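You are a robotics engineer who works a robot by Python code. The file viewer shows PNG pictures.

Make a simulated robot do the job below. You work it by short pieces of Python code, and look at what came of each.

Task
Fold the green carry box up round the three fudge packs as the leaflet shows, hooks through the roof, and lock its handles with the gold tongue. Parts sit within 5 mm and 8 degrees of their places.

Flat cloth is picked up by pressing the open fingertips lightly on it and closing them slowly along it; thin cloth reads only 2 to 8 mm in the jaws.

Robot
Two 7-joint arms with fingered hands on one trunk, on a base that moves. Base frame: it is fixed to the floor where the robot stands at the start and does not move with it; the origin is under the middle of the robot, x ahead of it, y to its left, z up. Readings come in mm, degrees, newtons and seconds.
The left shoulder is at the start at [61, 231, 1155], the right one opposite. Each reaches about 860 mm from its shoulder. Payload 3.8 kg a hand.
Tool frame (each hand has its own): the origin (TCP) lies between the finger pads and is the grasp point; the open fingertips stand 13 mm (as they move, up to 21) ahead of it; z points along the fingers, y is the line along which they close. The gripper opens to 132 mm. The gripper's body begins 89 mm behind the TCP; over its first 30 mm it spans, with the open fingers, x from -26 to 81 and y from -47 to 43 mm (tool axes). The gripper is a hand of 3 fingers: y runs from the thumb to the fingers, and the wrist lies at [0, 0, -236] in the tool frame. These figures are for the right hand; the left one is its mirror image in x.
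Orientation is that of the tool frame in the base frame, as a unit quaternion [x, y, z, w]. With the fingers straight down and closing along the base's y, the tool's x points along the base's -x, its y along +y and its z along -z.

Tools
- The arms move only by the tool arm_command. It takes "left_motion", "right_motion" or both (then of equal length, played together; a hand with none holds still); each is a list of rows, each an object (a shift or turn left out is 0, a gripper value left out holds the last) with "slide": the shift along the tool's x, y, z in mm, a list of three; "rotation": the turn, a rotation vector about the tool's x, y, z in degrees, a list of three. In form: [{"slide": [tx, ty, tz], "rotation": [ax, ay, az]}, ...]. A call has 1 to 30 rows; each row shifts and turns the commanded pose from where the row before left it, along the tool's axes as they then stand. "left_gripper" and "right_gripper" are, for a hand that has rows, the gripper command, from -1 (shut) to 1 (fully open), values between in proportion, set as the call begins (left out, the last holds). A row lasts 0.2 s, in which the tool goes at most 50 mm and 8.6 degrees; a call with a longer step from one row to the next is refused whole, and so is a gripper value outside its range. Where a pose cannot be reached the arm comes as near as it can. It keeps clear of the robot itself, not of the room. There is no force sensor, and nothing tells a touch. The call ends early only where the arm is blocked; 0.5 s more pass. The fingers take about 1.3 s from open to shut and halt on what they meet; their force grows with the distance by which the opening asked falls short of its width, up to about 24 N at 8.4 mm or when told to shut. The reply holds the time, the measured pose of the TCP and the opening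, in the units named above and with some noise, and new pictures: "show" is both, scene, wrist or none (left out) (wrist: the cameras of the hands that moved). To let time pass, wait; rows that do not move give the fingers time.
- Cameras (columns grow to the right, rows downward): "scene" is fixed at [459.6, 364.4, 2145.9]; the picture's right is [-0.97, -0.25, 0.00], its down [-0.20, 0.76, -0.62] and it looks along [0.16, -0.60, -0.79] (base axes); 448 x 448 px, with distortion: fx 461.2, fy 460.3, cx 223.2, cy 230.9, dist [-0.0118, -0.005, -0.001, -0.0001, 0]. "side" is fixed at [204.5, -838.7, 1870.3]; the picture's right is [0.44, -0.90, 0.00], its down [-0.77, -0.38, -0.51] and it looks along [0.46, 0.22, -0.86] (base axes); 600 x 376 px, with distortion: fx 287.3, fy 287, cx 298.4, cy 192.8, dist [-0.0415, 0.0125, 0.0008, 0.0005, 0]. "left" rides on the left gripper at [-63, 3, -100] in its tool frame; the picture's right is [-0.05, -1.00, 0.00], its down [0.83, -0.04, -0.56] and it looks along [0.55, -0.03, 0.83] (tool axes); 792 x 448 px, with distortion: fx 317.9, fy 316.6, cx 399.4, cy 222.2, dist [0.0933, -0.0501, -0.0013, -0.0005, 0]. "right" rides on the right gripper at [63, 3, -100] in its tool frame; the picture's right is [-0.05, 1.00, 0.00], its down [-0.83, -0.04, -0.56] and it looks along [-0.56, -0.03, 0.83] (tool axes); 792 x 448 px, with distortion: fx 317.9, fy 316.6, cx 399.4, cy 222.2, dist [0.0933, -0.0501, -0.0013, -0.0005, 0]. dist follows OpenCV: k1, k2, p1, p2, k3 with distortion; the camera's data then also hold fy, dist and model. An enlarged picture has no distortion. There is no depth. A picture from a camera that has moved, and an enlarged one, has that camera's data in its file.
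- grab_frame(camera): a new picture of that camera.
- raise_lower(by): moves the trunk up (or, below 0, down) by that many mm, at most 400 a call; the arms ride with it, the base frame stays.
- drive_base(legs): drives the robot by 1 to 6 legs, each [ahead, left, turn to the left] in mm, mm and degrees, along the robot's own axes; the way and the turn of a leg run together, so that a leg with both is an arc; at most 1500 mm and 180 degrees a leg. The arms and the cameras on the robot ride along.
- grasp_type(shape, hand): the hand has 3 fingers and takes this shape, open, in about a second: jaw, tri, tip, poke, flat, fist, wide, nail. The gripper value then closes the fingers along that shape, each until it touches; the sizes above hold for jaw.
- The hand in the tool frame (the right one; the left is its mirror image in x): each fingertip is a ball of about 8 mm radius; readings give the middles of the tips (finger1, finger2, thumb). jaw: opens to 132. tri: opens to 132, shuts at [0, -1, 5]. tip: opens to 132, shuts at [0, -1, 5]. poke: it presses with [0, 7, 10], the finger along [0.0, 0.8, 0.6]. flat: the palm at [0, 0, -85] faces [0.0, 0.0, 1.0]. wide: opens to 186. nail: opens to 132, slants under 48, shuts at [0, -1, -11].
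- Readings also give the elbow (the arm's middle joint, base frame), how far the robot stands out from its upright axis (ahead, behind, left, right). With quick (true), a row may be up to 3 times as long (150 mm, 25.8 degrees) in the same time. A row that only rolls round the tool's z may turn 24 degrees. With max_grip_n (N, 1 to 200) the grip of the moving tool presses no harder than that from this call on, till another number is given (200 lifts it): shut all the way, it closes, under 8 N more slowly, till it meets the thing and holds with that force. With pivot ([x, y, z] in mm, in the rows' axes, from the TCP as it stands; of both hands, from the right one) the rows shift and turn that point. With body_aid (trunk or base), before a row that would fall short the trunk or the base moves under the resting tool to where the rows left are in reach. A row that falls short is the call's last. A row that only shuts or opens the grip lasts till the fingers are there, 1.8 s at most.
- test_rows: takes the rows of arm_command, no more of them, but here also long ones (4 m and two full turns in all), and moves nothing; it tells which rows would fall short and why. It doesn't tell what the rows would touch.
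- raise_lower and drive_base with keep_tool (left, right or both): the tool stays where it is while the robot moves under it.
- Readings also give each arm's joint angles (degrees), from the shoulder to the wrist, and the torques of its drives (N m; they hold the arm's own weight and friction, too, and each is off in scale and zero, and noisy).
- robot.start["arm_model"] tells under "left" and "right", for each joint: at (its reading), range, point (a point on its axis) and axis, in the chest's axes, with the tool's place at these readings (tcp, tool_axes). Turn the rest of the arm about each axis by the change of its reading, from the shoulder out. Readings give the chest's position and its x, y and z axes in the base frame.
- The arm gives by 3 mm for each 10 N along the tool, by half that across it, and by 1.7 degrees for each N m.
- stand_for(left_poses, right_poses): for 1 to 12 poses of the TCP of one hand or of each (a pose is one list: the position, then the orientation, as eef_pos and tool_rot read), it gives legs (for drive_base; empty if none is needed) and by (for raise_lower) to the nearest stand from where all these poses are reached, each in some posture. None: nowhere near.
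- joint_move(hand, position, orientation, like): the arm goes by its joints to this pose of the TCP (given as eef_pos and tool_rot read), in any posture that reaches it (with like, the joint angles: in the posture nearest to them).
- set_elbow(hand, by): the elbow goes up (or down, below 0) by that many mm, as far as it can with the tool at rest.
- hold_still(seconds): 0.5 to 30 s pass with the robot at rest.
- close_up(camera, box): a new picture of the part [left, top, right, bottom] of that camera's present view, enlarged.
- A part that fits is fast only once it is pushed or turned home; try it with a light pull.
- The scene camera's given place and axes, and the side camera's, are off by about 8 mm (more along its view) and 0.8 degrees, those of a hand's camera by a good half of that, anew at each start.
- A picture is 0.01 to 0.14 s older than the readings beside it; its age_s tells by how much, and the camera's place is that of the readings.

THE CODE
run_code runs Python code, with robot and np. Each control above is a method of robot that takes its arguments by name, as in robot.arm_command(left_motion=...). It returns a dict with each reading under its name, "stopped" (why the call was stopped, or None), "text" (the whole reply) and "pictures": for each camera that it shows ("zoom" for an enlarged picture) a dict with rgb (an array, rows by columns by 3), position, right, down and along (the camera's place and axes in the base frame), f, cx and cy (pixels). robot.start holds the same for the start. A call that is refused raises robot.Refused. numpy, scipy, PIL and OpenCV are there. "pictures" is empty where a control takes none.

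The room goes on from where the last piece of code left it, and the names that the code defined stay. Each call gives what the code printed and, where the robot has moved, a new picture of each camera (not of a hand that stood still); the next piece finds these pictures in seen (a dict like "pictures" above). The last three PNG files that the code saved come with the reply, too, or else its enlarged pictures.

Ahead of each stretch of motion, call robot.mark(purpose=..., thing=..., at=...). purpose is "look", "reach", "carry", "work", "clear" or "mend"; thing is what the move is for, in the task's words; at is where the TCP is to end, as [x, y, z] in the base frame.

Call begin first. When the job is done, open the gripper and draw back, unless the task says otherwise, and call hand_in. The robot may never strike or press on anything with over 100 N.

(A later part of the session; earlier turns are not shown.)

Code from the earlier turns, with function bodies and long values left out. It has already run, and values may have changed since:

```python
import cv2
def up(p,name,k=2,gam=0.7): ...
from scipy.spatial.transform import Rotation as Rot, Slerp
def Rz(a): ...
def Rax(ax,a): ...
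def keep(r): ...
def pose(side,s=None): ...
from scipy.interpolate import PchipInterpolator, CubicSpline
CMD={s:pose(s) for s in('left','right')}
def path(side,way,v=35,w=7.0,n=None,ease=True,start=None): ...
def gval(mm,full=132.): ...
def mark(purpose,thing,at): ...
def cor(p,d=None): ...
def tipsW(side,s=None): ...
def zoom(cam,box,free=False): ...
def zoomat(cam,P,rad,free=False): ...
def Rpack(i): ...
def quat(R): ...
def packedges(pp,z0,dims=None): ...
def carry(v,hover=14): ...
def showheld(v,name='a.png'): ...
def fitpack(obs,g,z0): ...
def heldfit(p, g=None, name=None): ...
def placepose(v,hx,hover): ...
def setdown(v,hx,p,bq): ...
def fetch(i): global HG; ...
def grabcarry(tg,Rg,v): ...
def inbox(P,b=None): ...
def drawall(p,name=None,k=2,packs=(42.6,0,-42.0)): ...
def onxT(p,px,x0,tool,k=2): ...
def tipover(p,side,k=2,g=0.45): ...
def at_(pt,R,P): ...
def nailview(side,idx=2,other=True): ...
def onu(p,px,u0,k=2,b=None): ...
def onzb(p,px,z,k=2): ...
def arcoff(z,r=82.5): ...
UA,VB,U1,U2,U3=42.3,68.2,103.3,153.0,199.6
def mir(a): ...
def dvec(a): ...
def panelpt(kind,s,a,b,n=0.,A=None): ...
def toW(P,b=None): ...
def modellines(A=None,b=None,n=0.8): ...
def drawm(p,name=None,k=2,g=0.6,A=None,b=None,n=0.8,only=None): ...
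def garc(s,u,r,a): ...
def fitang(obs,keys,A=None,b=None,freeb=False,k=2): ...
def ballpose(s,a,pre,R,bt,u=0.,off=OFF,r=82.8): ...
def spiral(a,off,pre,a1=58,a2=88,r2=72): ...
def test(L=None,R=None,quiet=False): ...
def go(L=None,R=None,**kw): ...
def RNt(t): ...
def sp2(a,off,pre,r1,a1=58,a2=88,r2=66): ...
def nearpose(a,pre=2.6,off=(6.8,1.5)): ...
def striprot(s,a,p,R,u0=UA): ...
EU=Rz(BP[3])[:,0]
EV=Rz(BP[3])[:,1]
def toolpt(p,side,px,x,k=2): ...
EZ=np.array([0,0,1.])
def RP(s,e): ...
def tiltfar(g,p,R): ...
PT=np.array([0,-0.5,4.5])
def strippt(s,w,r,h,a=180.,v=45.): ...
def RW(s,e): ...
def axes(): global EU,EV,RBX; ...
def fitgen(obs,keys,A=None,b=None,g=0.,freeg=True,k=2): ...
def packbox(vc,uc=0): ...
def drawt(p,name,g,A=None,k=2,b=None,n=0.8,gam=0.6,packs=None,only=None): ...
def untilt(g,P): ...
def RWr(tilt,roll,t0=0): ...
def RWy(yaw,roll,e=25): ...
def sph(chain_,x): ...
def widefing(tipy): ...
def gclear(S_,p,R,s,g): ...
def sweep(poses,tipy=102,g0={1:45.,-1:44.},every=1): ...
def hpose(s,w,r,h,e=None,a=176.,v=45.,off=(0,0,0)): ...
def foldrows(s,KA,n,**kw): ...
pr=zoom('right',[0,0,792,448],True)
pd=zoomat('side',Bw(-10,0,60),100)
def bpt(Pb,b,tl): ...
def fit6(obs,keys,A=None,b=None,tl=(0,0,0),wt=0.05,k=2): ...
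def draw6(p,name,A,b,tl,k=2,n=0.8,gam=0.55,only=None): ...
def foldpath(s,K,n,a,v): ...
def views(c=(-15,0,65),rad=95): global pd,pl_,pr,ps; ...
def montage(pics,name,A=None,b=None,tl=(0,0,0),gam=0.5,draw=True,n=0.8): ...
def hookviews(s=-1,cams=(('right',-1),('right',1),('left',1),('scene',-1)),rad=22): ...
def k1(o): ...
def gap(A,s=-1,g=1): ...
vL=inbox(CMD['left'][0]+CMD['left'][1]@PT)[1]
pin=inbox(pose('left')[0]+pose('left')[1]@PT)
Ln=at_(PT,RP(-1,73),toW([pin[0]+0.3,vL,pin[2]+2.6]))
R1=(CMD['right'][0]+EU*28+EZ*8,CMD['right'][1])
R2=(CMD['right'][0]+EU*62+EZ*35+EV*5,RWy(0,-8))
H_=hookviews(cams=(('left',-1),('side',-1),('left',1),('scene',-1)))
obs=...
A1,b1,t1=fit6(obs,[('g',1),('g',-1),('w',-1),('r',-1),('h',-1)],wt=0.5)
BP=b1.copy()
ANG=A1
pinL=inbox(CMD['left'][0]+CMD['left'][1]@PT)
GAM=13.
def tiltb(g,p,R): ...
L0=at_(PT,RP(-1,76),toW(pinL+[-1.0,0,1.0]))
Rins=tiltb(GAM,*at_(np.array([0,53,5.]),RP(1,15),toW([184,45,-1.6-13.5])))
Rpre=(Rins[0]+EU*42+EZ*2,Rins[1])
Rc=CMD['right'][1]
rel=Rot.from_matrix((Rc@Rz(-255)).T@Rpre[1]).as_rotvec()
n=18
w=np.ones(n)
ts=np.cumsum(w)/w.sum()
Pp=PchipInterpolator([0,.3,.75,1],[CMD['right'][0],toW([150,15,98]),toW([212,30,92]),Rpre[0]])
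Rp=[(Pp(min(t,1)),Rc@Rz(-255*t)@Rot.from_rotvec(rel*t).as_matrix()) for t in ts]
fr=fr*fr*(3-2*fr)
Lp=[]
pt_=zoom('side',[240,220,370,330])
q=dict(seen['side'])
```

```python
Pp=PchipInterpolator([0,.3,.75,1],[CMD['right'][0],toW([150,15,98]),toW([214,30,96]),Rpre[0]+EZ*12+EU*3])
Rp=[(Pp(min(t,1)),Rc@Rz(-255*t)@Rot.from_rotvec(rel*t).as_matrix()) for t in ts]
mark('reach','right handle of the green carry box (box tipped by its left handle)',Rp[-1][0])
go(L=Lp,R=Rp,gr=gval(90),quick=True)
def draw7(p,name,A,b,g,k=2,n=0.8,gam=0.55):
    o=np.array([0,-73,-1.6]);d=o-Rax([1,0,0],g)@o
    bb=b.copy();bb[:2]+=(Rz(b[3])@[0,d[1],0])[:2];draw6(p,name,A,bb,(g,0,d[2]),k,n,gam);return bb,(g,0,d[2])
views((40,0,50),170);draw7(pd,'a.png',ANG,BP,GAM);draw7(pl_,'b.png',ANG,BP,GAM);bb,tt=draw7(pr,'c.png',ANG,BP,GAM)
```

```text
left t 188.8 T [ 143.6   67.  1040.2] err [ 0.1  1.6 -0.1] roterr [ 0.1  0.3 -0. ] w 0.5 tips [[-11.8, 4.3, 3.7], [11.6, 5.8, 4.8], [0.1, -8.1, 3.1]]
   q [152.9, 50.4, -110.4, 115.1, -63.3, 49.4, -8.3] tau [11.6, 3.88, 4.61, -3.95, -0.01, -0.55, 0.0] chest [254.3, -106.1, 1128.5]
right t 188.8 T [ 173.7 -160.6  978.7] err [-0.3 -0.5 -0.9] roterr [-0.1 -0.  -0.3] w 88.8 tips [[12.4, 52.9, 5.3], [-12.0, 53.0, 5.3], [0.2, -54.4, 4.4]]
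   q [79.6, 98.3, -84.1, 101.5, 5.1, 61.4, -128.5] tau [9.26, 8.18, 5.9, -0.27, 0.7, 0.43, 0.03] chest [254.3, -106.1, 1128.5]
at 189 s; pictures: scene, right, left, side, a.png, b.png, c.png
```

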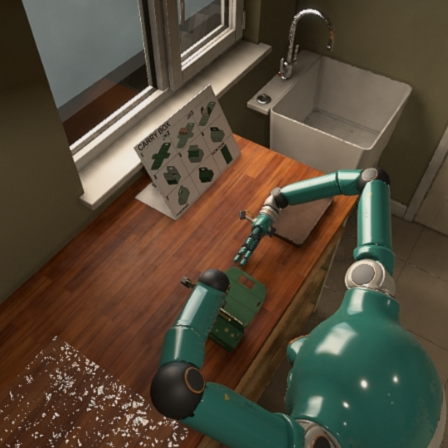

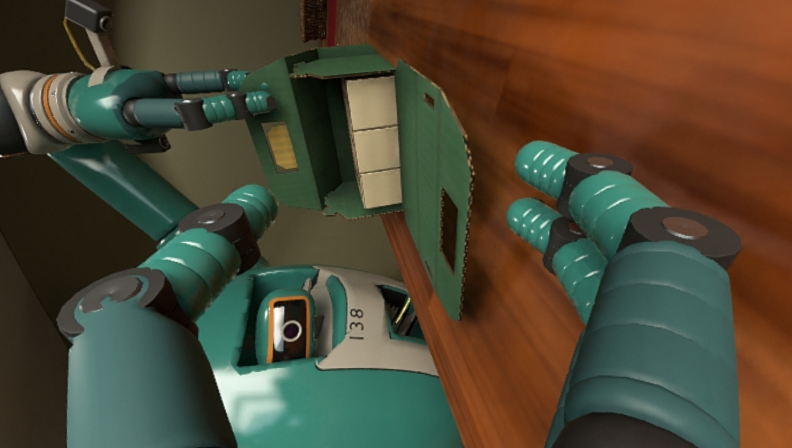

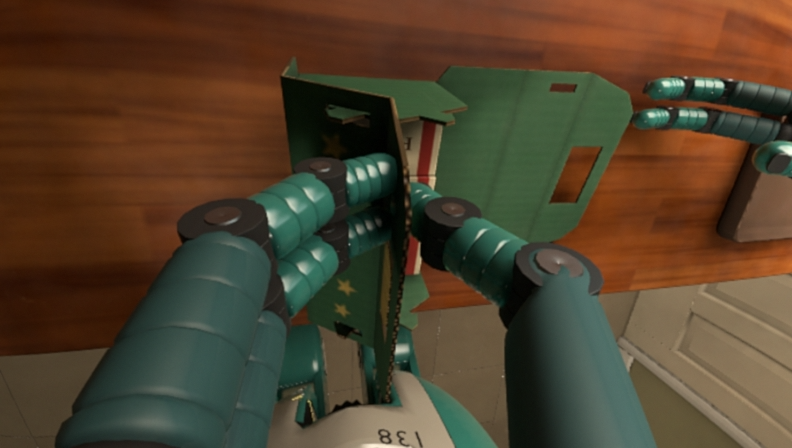

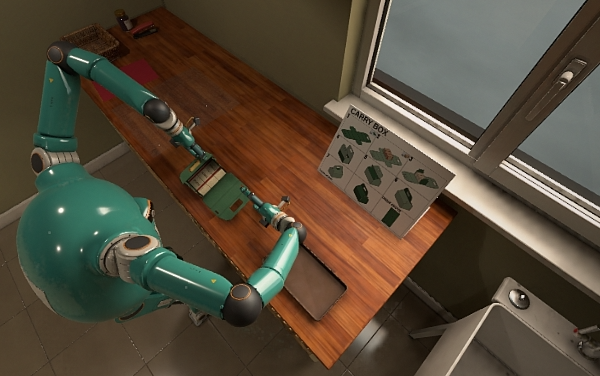

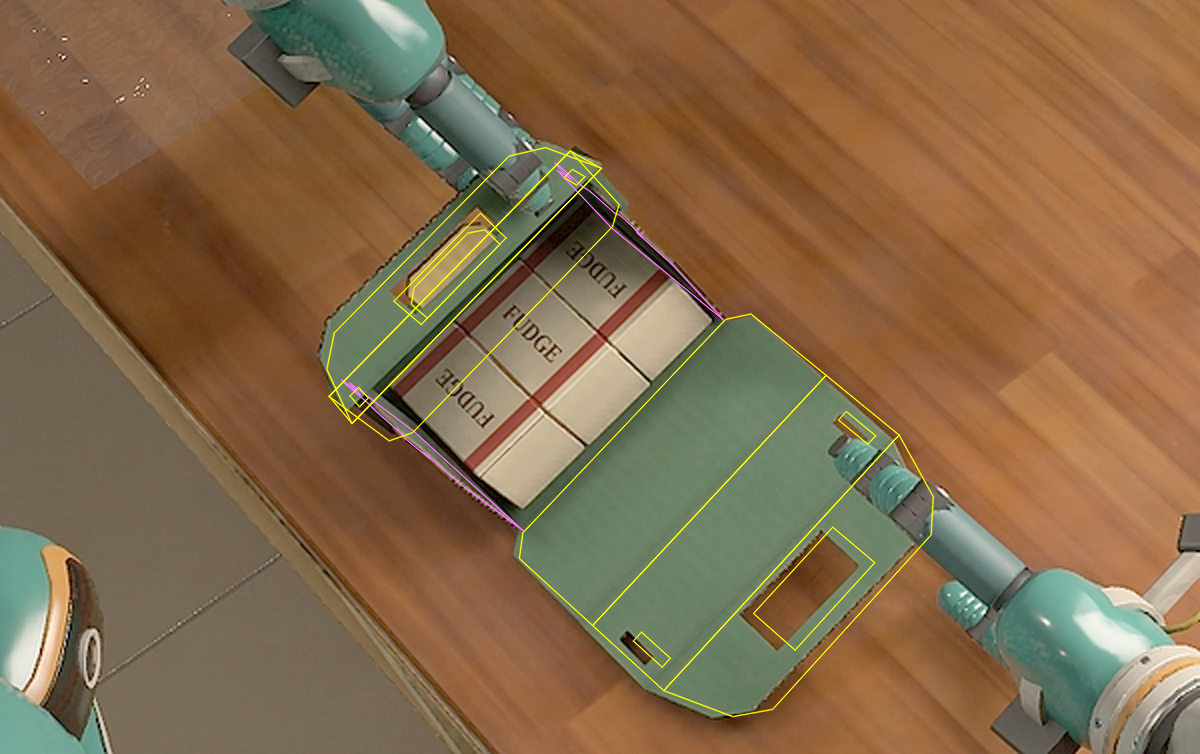

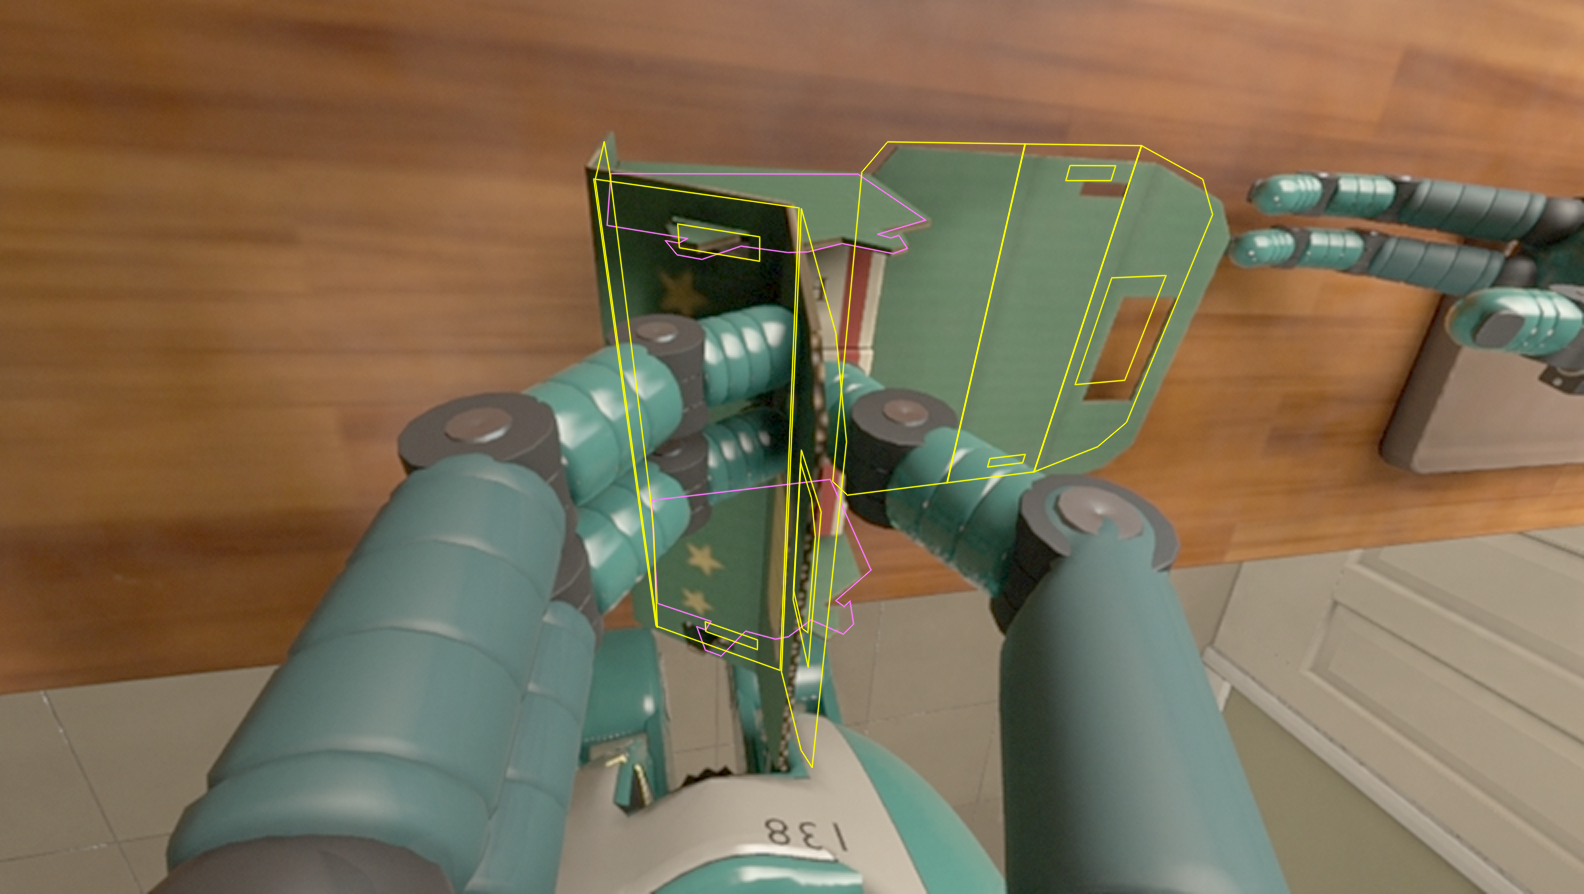

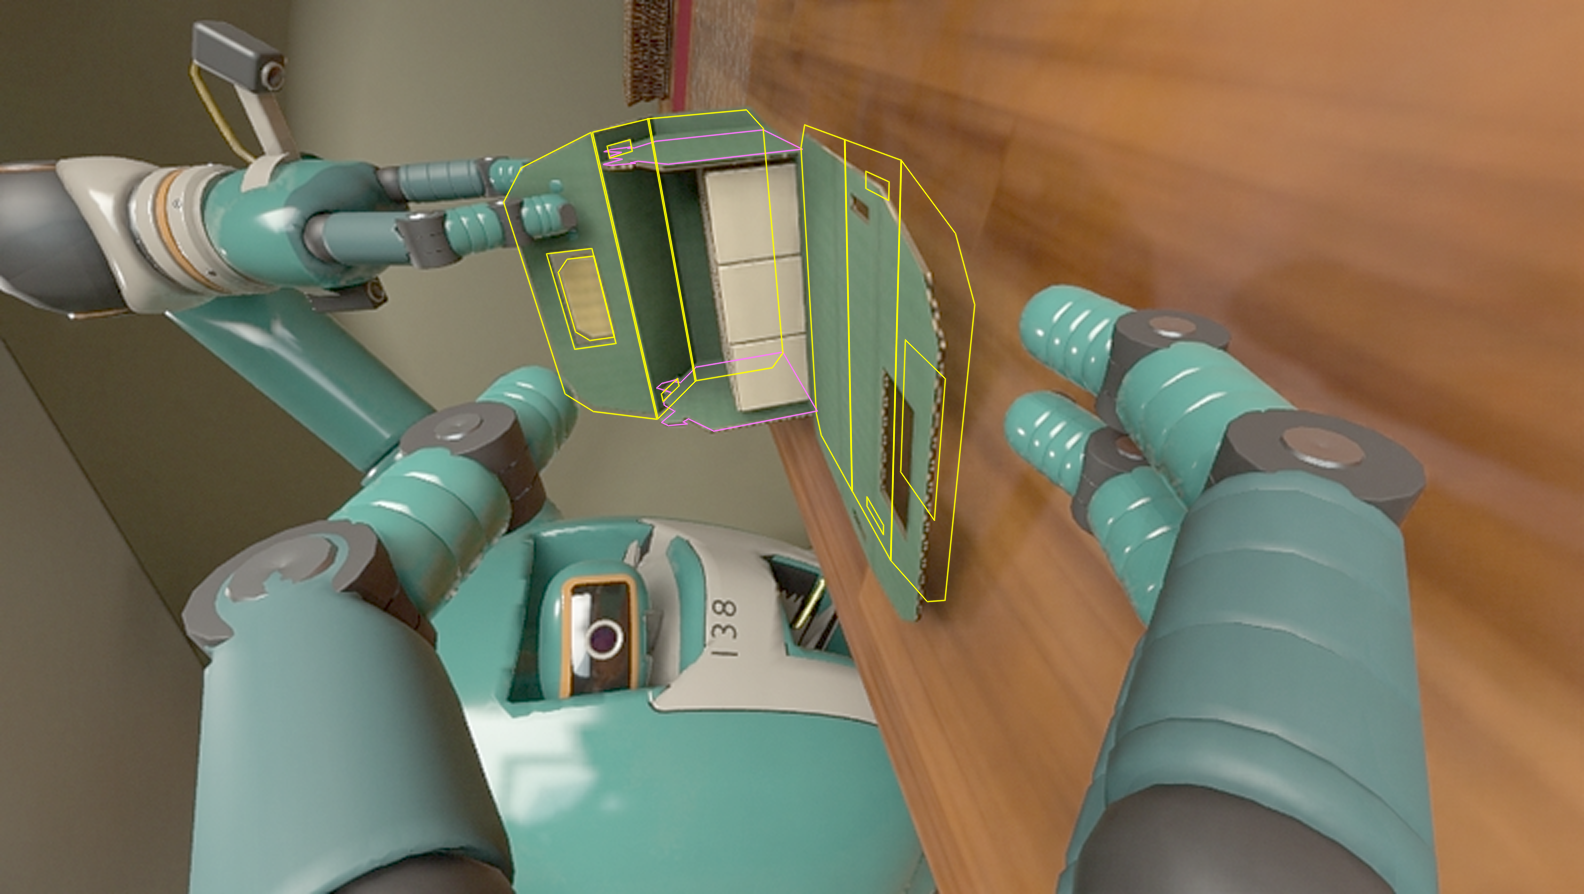

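```python
obs=[(pd,(513,556),'wall',1,50.5,-77.8,.8),(pd,(748,315),'wall',1,50.5,77.8,.8),(pd,(741,614),'handle',1,160,-26.2,.8),(pd,(821,529),'handle',1,160,26.2,.8),(pd,(858,564),'handle',1,188,26.2,.8),(pd,(777,650),'handle',1,188,-26.2,.8),(pd,(714,718),'handle',1,187.4,-65.9,.8),(pd,(756,711),'handle',1,199.6,-52,.8),(pd,(651,689),'roof',1,153,-77.8,.8),
(pd,(324,322),'handle',-1,199.6,-52,0),(pd,(319,351),'handle',-1,187.4,-65.9,0),
(pr,(805,136),'wall',1,50.5,77.8,.8),(pr,(927,277),'handle',1,187.4,65.9,.8),(pr,(938,345),'handle',1,199.6,52,.8),(pr,(915,618),'handle',1,199.6,-52,.8),(pr,(593,134),'roof',-1,153,77.8,.8),(pr,(656,419),'roof',-1,153,-77.8,.8),(pr,(747,110),'wall',-1,50.5,77.8,.8),(pr,(713,430),'gable',-1,41.2,127,.8),(pr,(816,409),'gable',-1,41.2,68.2,.8),
(pl_,(899,149),'wall',1,50.5,77.8,.8),(pl_,(1154,163),'roof',1,153,77.8,.8),(pl_,(1228,234),'handle',1,199.6,52,.8),(pl_,(1123,297),'handle',1,160,26.2,.8),(pl_,(1084,401),'handle',1,160,-26.2,.8),(pl_,(587,168),'wall',-1,103.3,77.8,-.8),(pl_,(790,208),'roof',-1,153,77.8,-.8),(pl_,(930,219),'gable',1,41.2,127,-.8)]
A1,b1,t1=fit6(obs,[('w',-1),('r',-1),('h',-1),('all',1)],b=bb,tl=tt,wt=0.01)
draw6(pd,'a.png',A1,b1,t1);draw6(pl_,'b.png',A1,b1,t1);draw6(pr,'c.png',A1,b1,t1)
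for pt in([50.5,-77.8,-1.6],[-42,-68.2,-1.6],[153,-77.8,-1.6],[184,45,-1.6]): print(inbox(bpt(pt,b1,t1)).round(1))
```

```text
{('w', -1): 87.4, ('r', -1): 145.7, ('h', -1): 84.3, ('all', 1): 2.6} db [ 0.8 -0.5] -1.55 tilt [12.79 -0.49 16.34]
res [1.  2.2 1.  0.4 1.5 1.  0.2 1.2 1.9 0.2 3.7 2.5 3.6 2.2 0.6 1.1 2.7 1.2 1.  2.  1.5 0.7 0.3 1.3 1.3 1.3 0.6 0.5]
[ 49.2 -79.7  -2. ]
[-43.  -67.6  -0.7]
[151.7 -82.6  -1.2]
[185.9  36.2  26.3]
at 189 s; pictures: a.png, b.png, c.png
```

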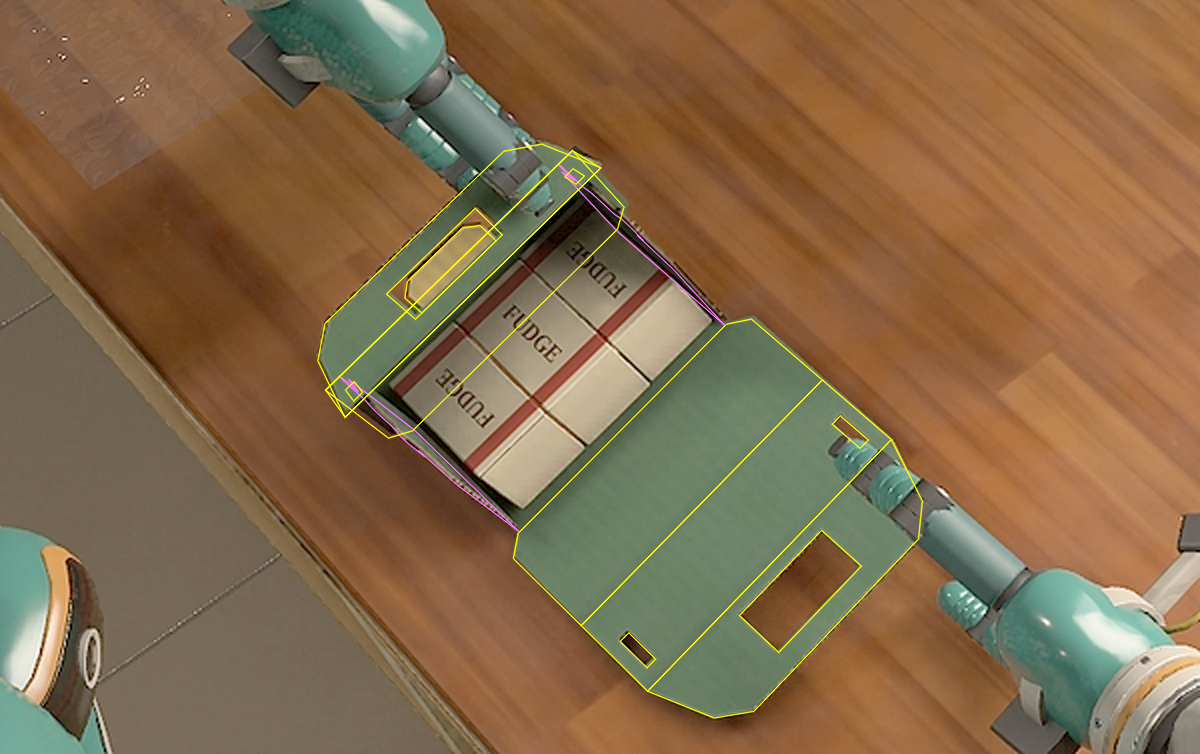

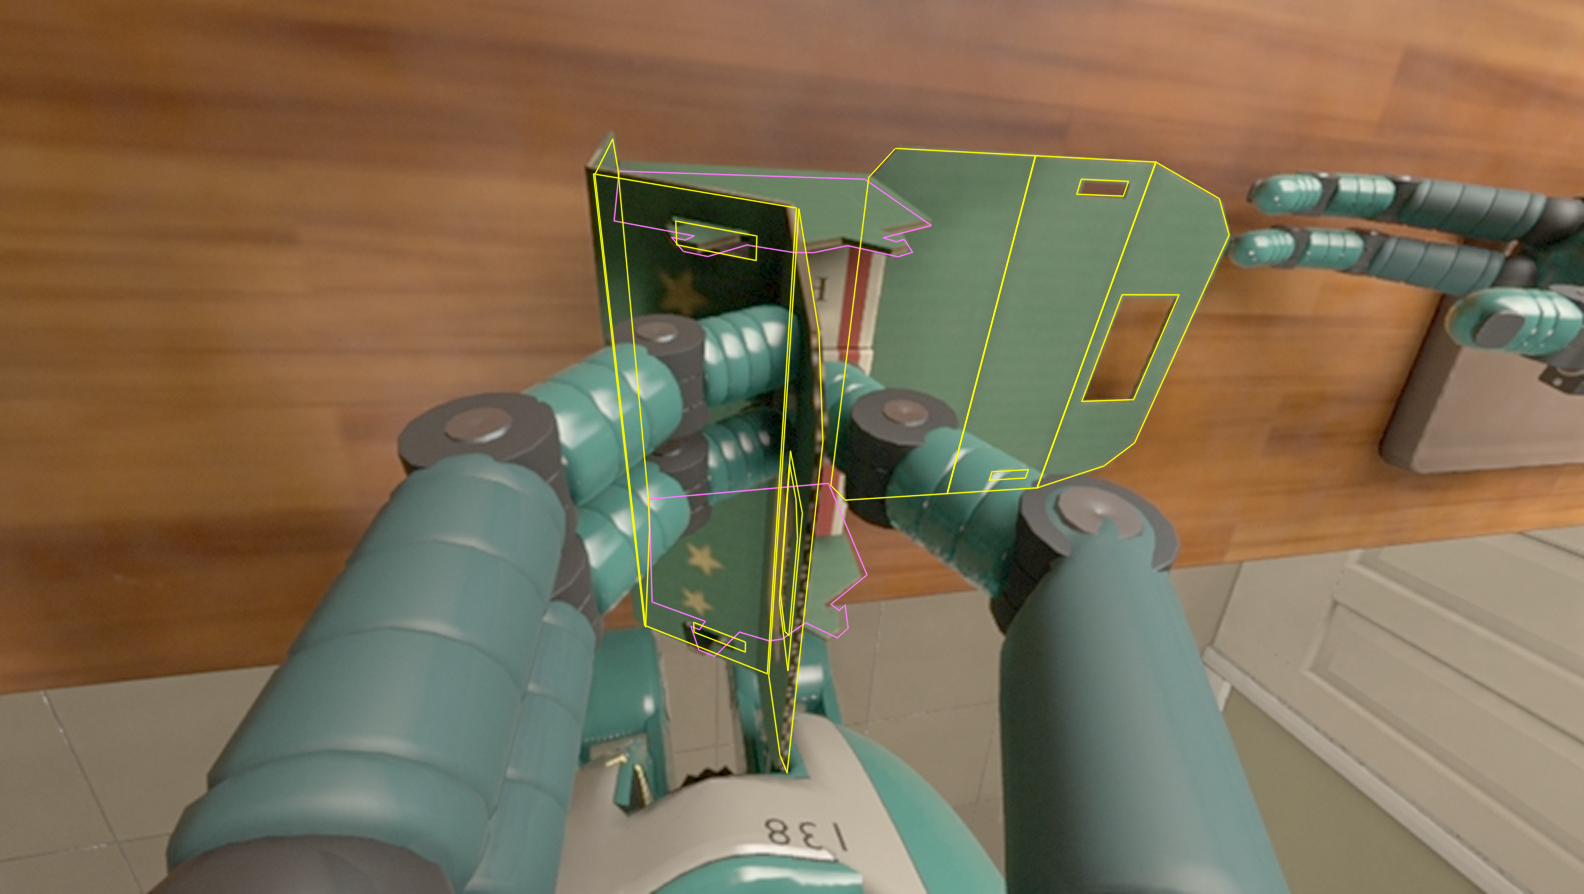

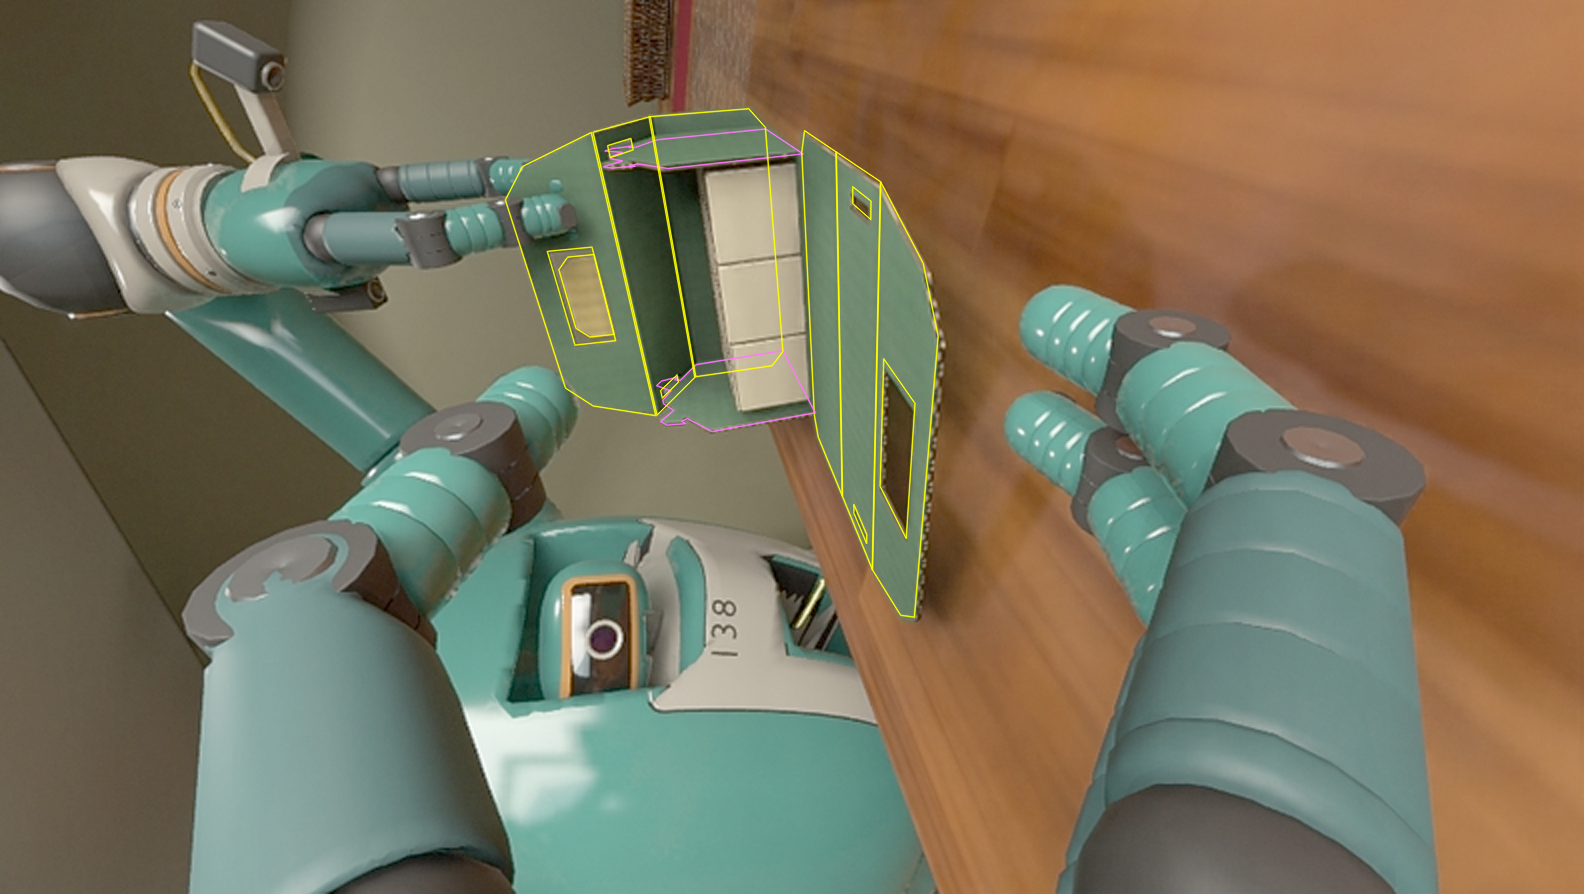

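```python
H_=[zoomat('left',bpt([-25,g*68,78],b1,t1),20) for g in(-1,1)]+[zoomat('right',bpt([-20,g*68,75],b1,t1),35) for g in(-1,1)]
montage(H_,'a.png',draw=False)
```

```text
at 189 s; pictures: a.png
```

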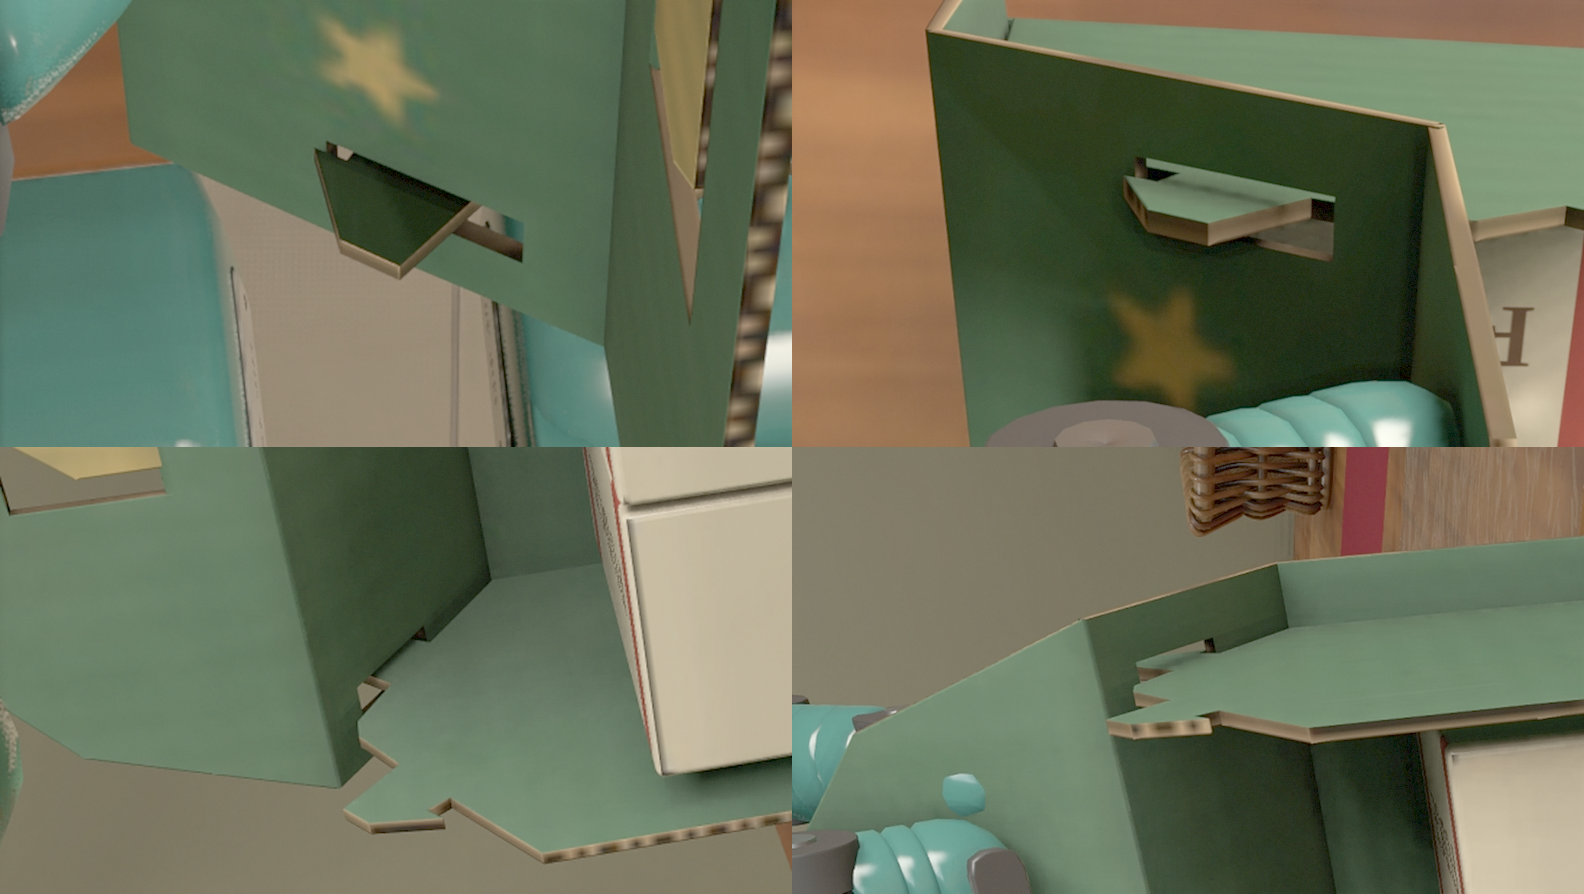

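```python
BT6=(b1.copy(),t1.copy());ANG=A1
def from6(p,R,b,tl,bref):
    """pose given for the box standing at bref -> the same pose for the box at (b,tl)"""
    Q_=Rz(b[3])@Rax([1,0,0],tl[0])@Rax([0,1,0],tl[1])@Rz(bref[3]).T
    return bpt(inbox(p,bref),b,tl),Q_@R
Rins=from6(*at_(np.array([0,53,5.]),RP(1,15),toW([185,45.5,6.4-1.6-14])),*BT6,BP)
Rmid=(Rins[0]+EU*24+EZ*1,Rins[1])
print(inbox(Rins[0]+Rins[1]@[12,53,5]),inbox(Rins[0]+Rins[1]@[-12,53,5]),inbox(tipsW('right')))
mark('reach','right handle of the green carry box',Rins[0])
go(R=path('right',[Rmid,Rins],v=10))
go(R=[Rins],gr=-1,max_grip_n=22)
def to6(P,b,tl): return (inbox(P,b)-[0,0,tl[2]])@(Rax([1,0,0],tl[0])@Rax([0,1,0],tl[1]))
c=to6(Rins[0]+Rins[1]@PT,*BT6);wR=np.degrees(np.arctan2(c[2]+.8,c[0]-UA));aR=np.hypot(c[2]+.8,c[0]-UA)+UA;print(c,wR,aR)
for k_ in 'wrh': ANG[k_][1]=wR
views((40,0,50),170);draw6(pd,'a.png',ANG,*BT6);draw6(pl_,'b.png',ANG,*BT6)
H_=[zoomat('left',bpt([-25,g*68,78],b1,t1),20) for g in(-1,1)];montage(H_,'c.png',draw=False)
```

```text
[187.34  50.03  21.65] [186.71  26.63  16.34] [[229.4   56.68  27.68]
 [229.34  32.93  22.1 ]
 [202.1   21.56 126.09]]
right t 190.5 T [ 165.6 -118.3  972.1] err [ 0.4 -0.5 -0.7] roterr [-0.1 -0.1 -0.1] w 88.8 tips [[12.4, 52.9, 5.3], [-12.0, 53.0, 5.3], [0.2, -54.4, 4.4]]
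   q [79.1, 97.4, -82.9, 109.3, 5.1, 51.2, -128.0] tau [8.95, 7.41, 5.85, 0.02, 0.63, 0.3, -0.04] chest [254.3, -106.1, 1128.5]
right t 194.9 T [ 165.5 -118.5  971.7] err [ 0.3 -0.7 -1.1] roterr [-0.1 -0.1 -0.1] w 7.8 tips [[12.3, 11.3, 3.4], [-12.1, 11.9, 2.8], [0.2, -2.6, 1.0]]
   q [79.1, 97.4, -82.9, 109.3, 5.1, 51.1, -128.0] tau [9.73, 8.03, 6.14, 0.17, 0.78, 0.41, 0.01] chest [254.3, -106.0, 1128.5]
[171.64  45.5   42.61] 18.552242873407035 178.72564746043213
at 195 s; pictures: scene, right, side, a.png, b.png, c.png
```

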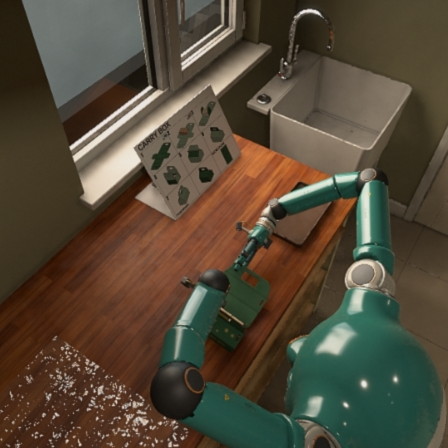

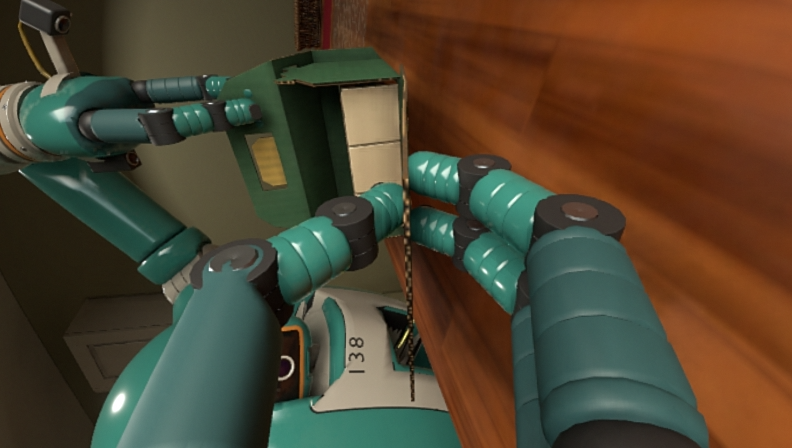

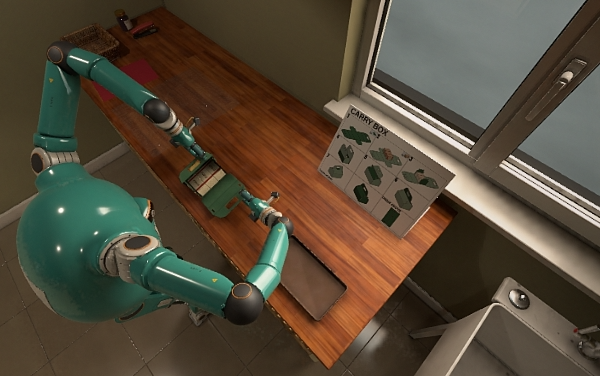

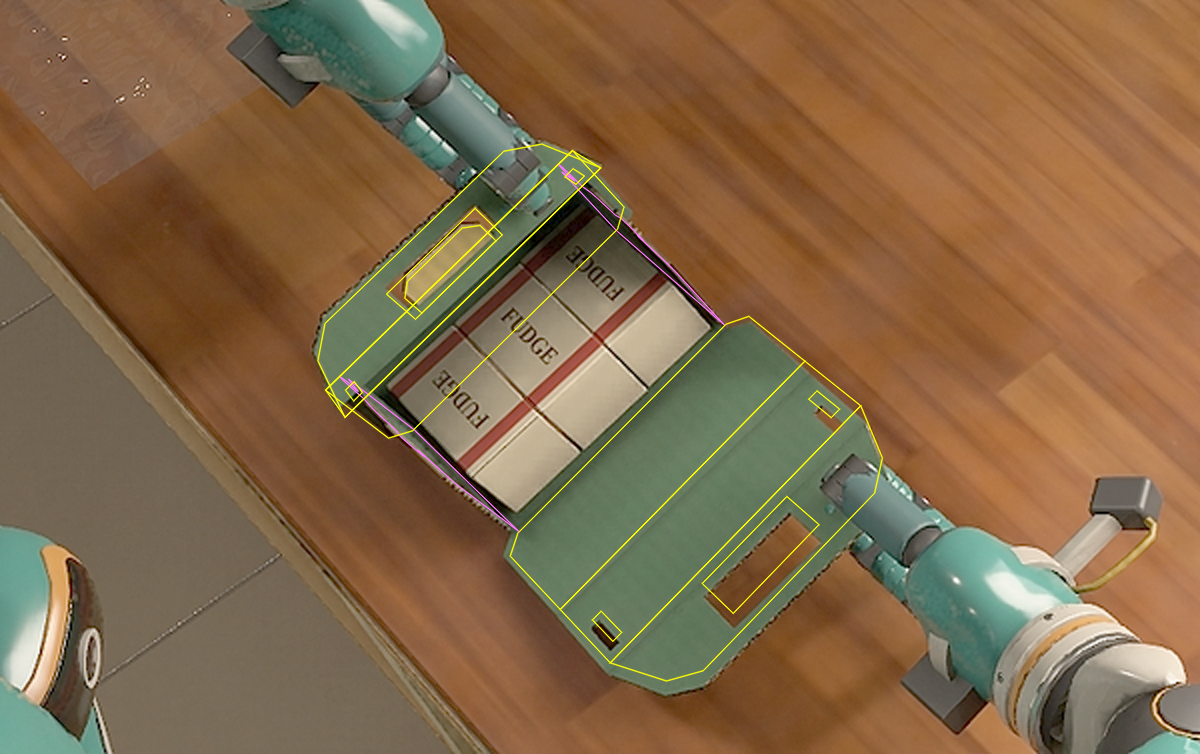

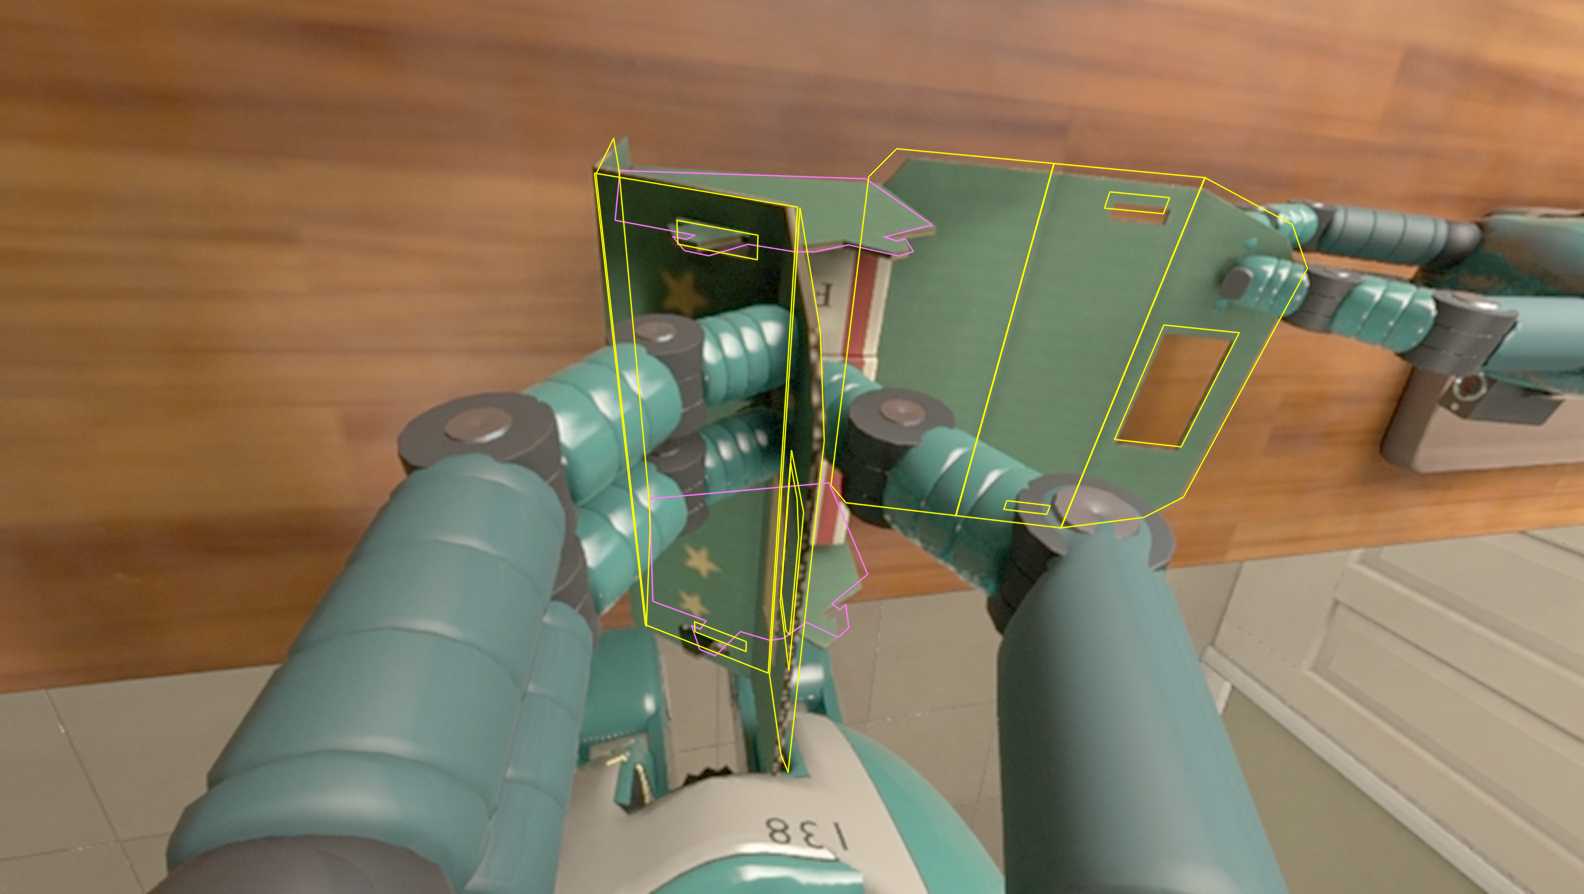

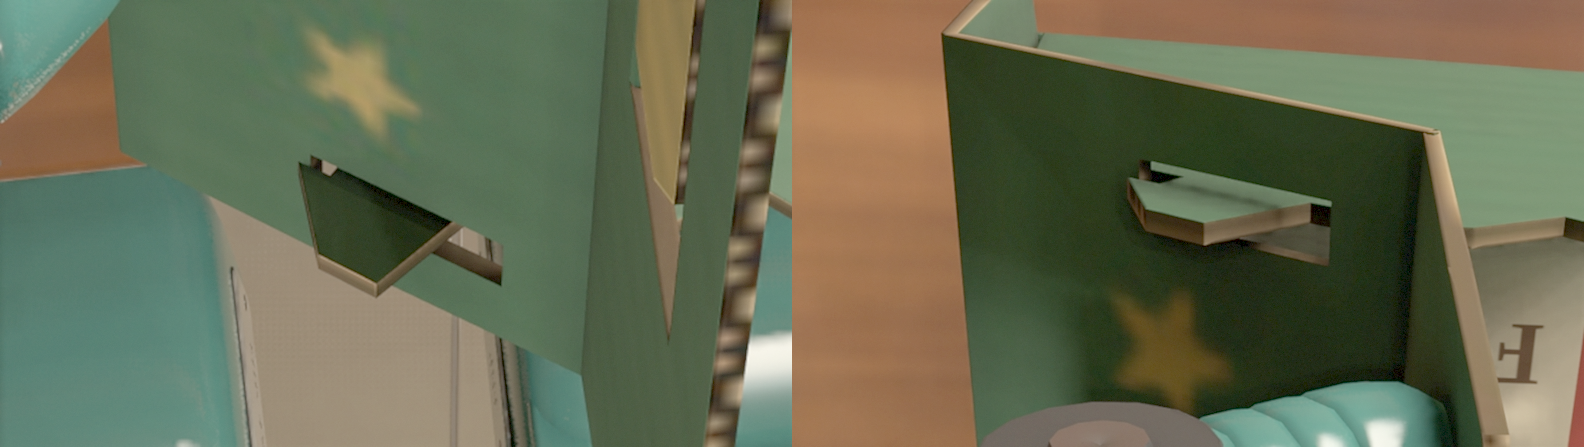

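```python
L1=CMD['left'];R1=CMD['right']
fr=np.array([.06,.18,.34,.5,.66,.82,.94,1.])
Lp=[tiltb(-GAM*f,*L1) for f in fr];Rp=[tiltb(-GAM*f,*R1) for f in fr]
Lp+=[(Lp[-1][0]-EZ*2.0*f+EU*1.5*f,Lp[-1][1]) for f in(.5,1)]
mark('work','green carry box: set it flat and press the left wall home',Lp[-1][0])
go(L=Lp,R=Rp)
views((40,0,50),170);b2=BP.copy();b2[3]-=2.5;draw6(pd,'a.png',ANG,b2,(0,0,0));draw6(pl_,'b.png',ANG,b2,(0,0,0))
H_=hookviews(cams=(('left',-1),('left',1)),rad=20);montage(H_,'c.png',draw=False)
```

```text
left t 197.4 T [ 172.    64.5 1016.4] err [-0.6 -1.3  1.9] roterr [-0.4  0.2 -0.3] w 0.4 tips [[-11.8, 4.3, 3.7], [11.6, 5.8, 4.8], [0.1, -8.1, 3.1]]
   q [140.6, 47.3, -105.8, 99.4, -51.1, 58.5, -23.9] tau [11.62, 5.51, 2.9, -3.05, -0.7, -0.28, 0.05] chest [252.8, -106.8, 1130.0]
right t 197.4 T [ 179.1 -117.   947.2] err [ 0.4 -0.  -1.3] roterr [ 0.   0.1 -0.1] w 7.8 tips [[12.3, 11.3, 3.4], [-12.1, 11.9, 2.8], [0.2, -2.6, 1.0]]
   q [81.6, 90.8, -87.7, 101.2, 3.6, 55.9, -116.2] tau [10.93, 8.19, 6.2, 0.05, 0.82, 0.58, 0.02] chest [252.8, -106.8, 1130.0]
at 197 s; pictures: scene, right, left, side, a.png, b.png, c.png
```

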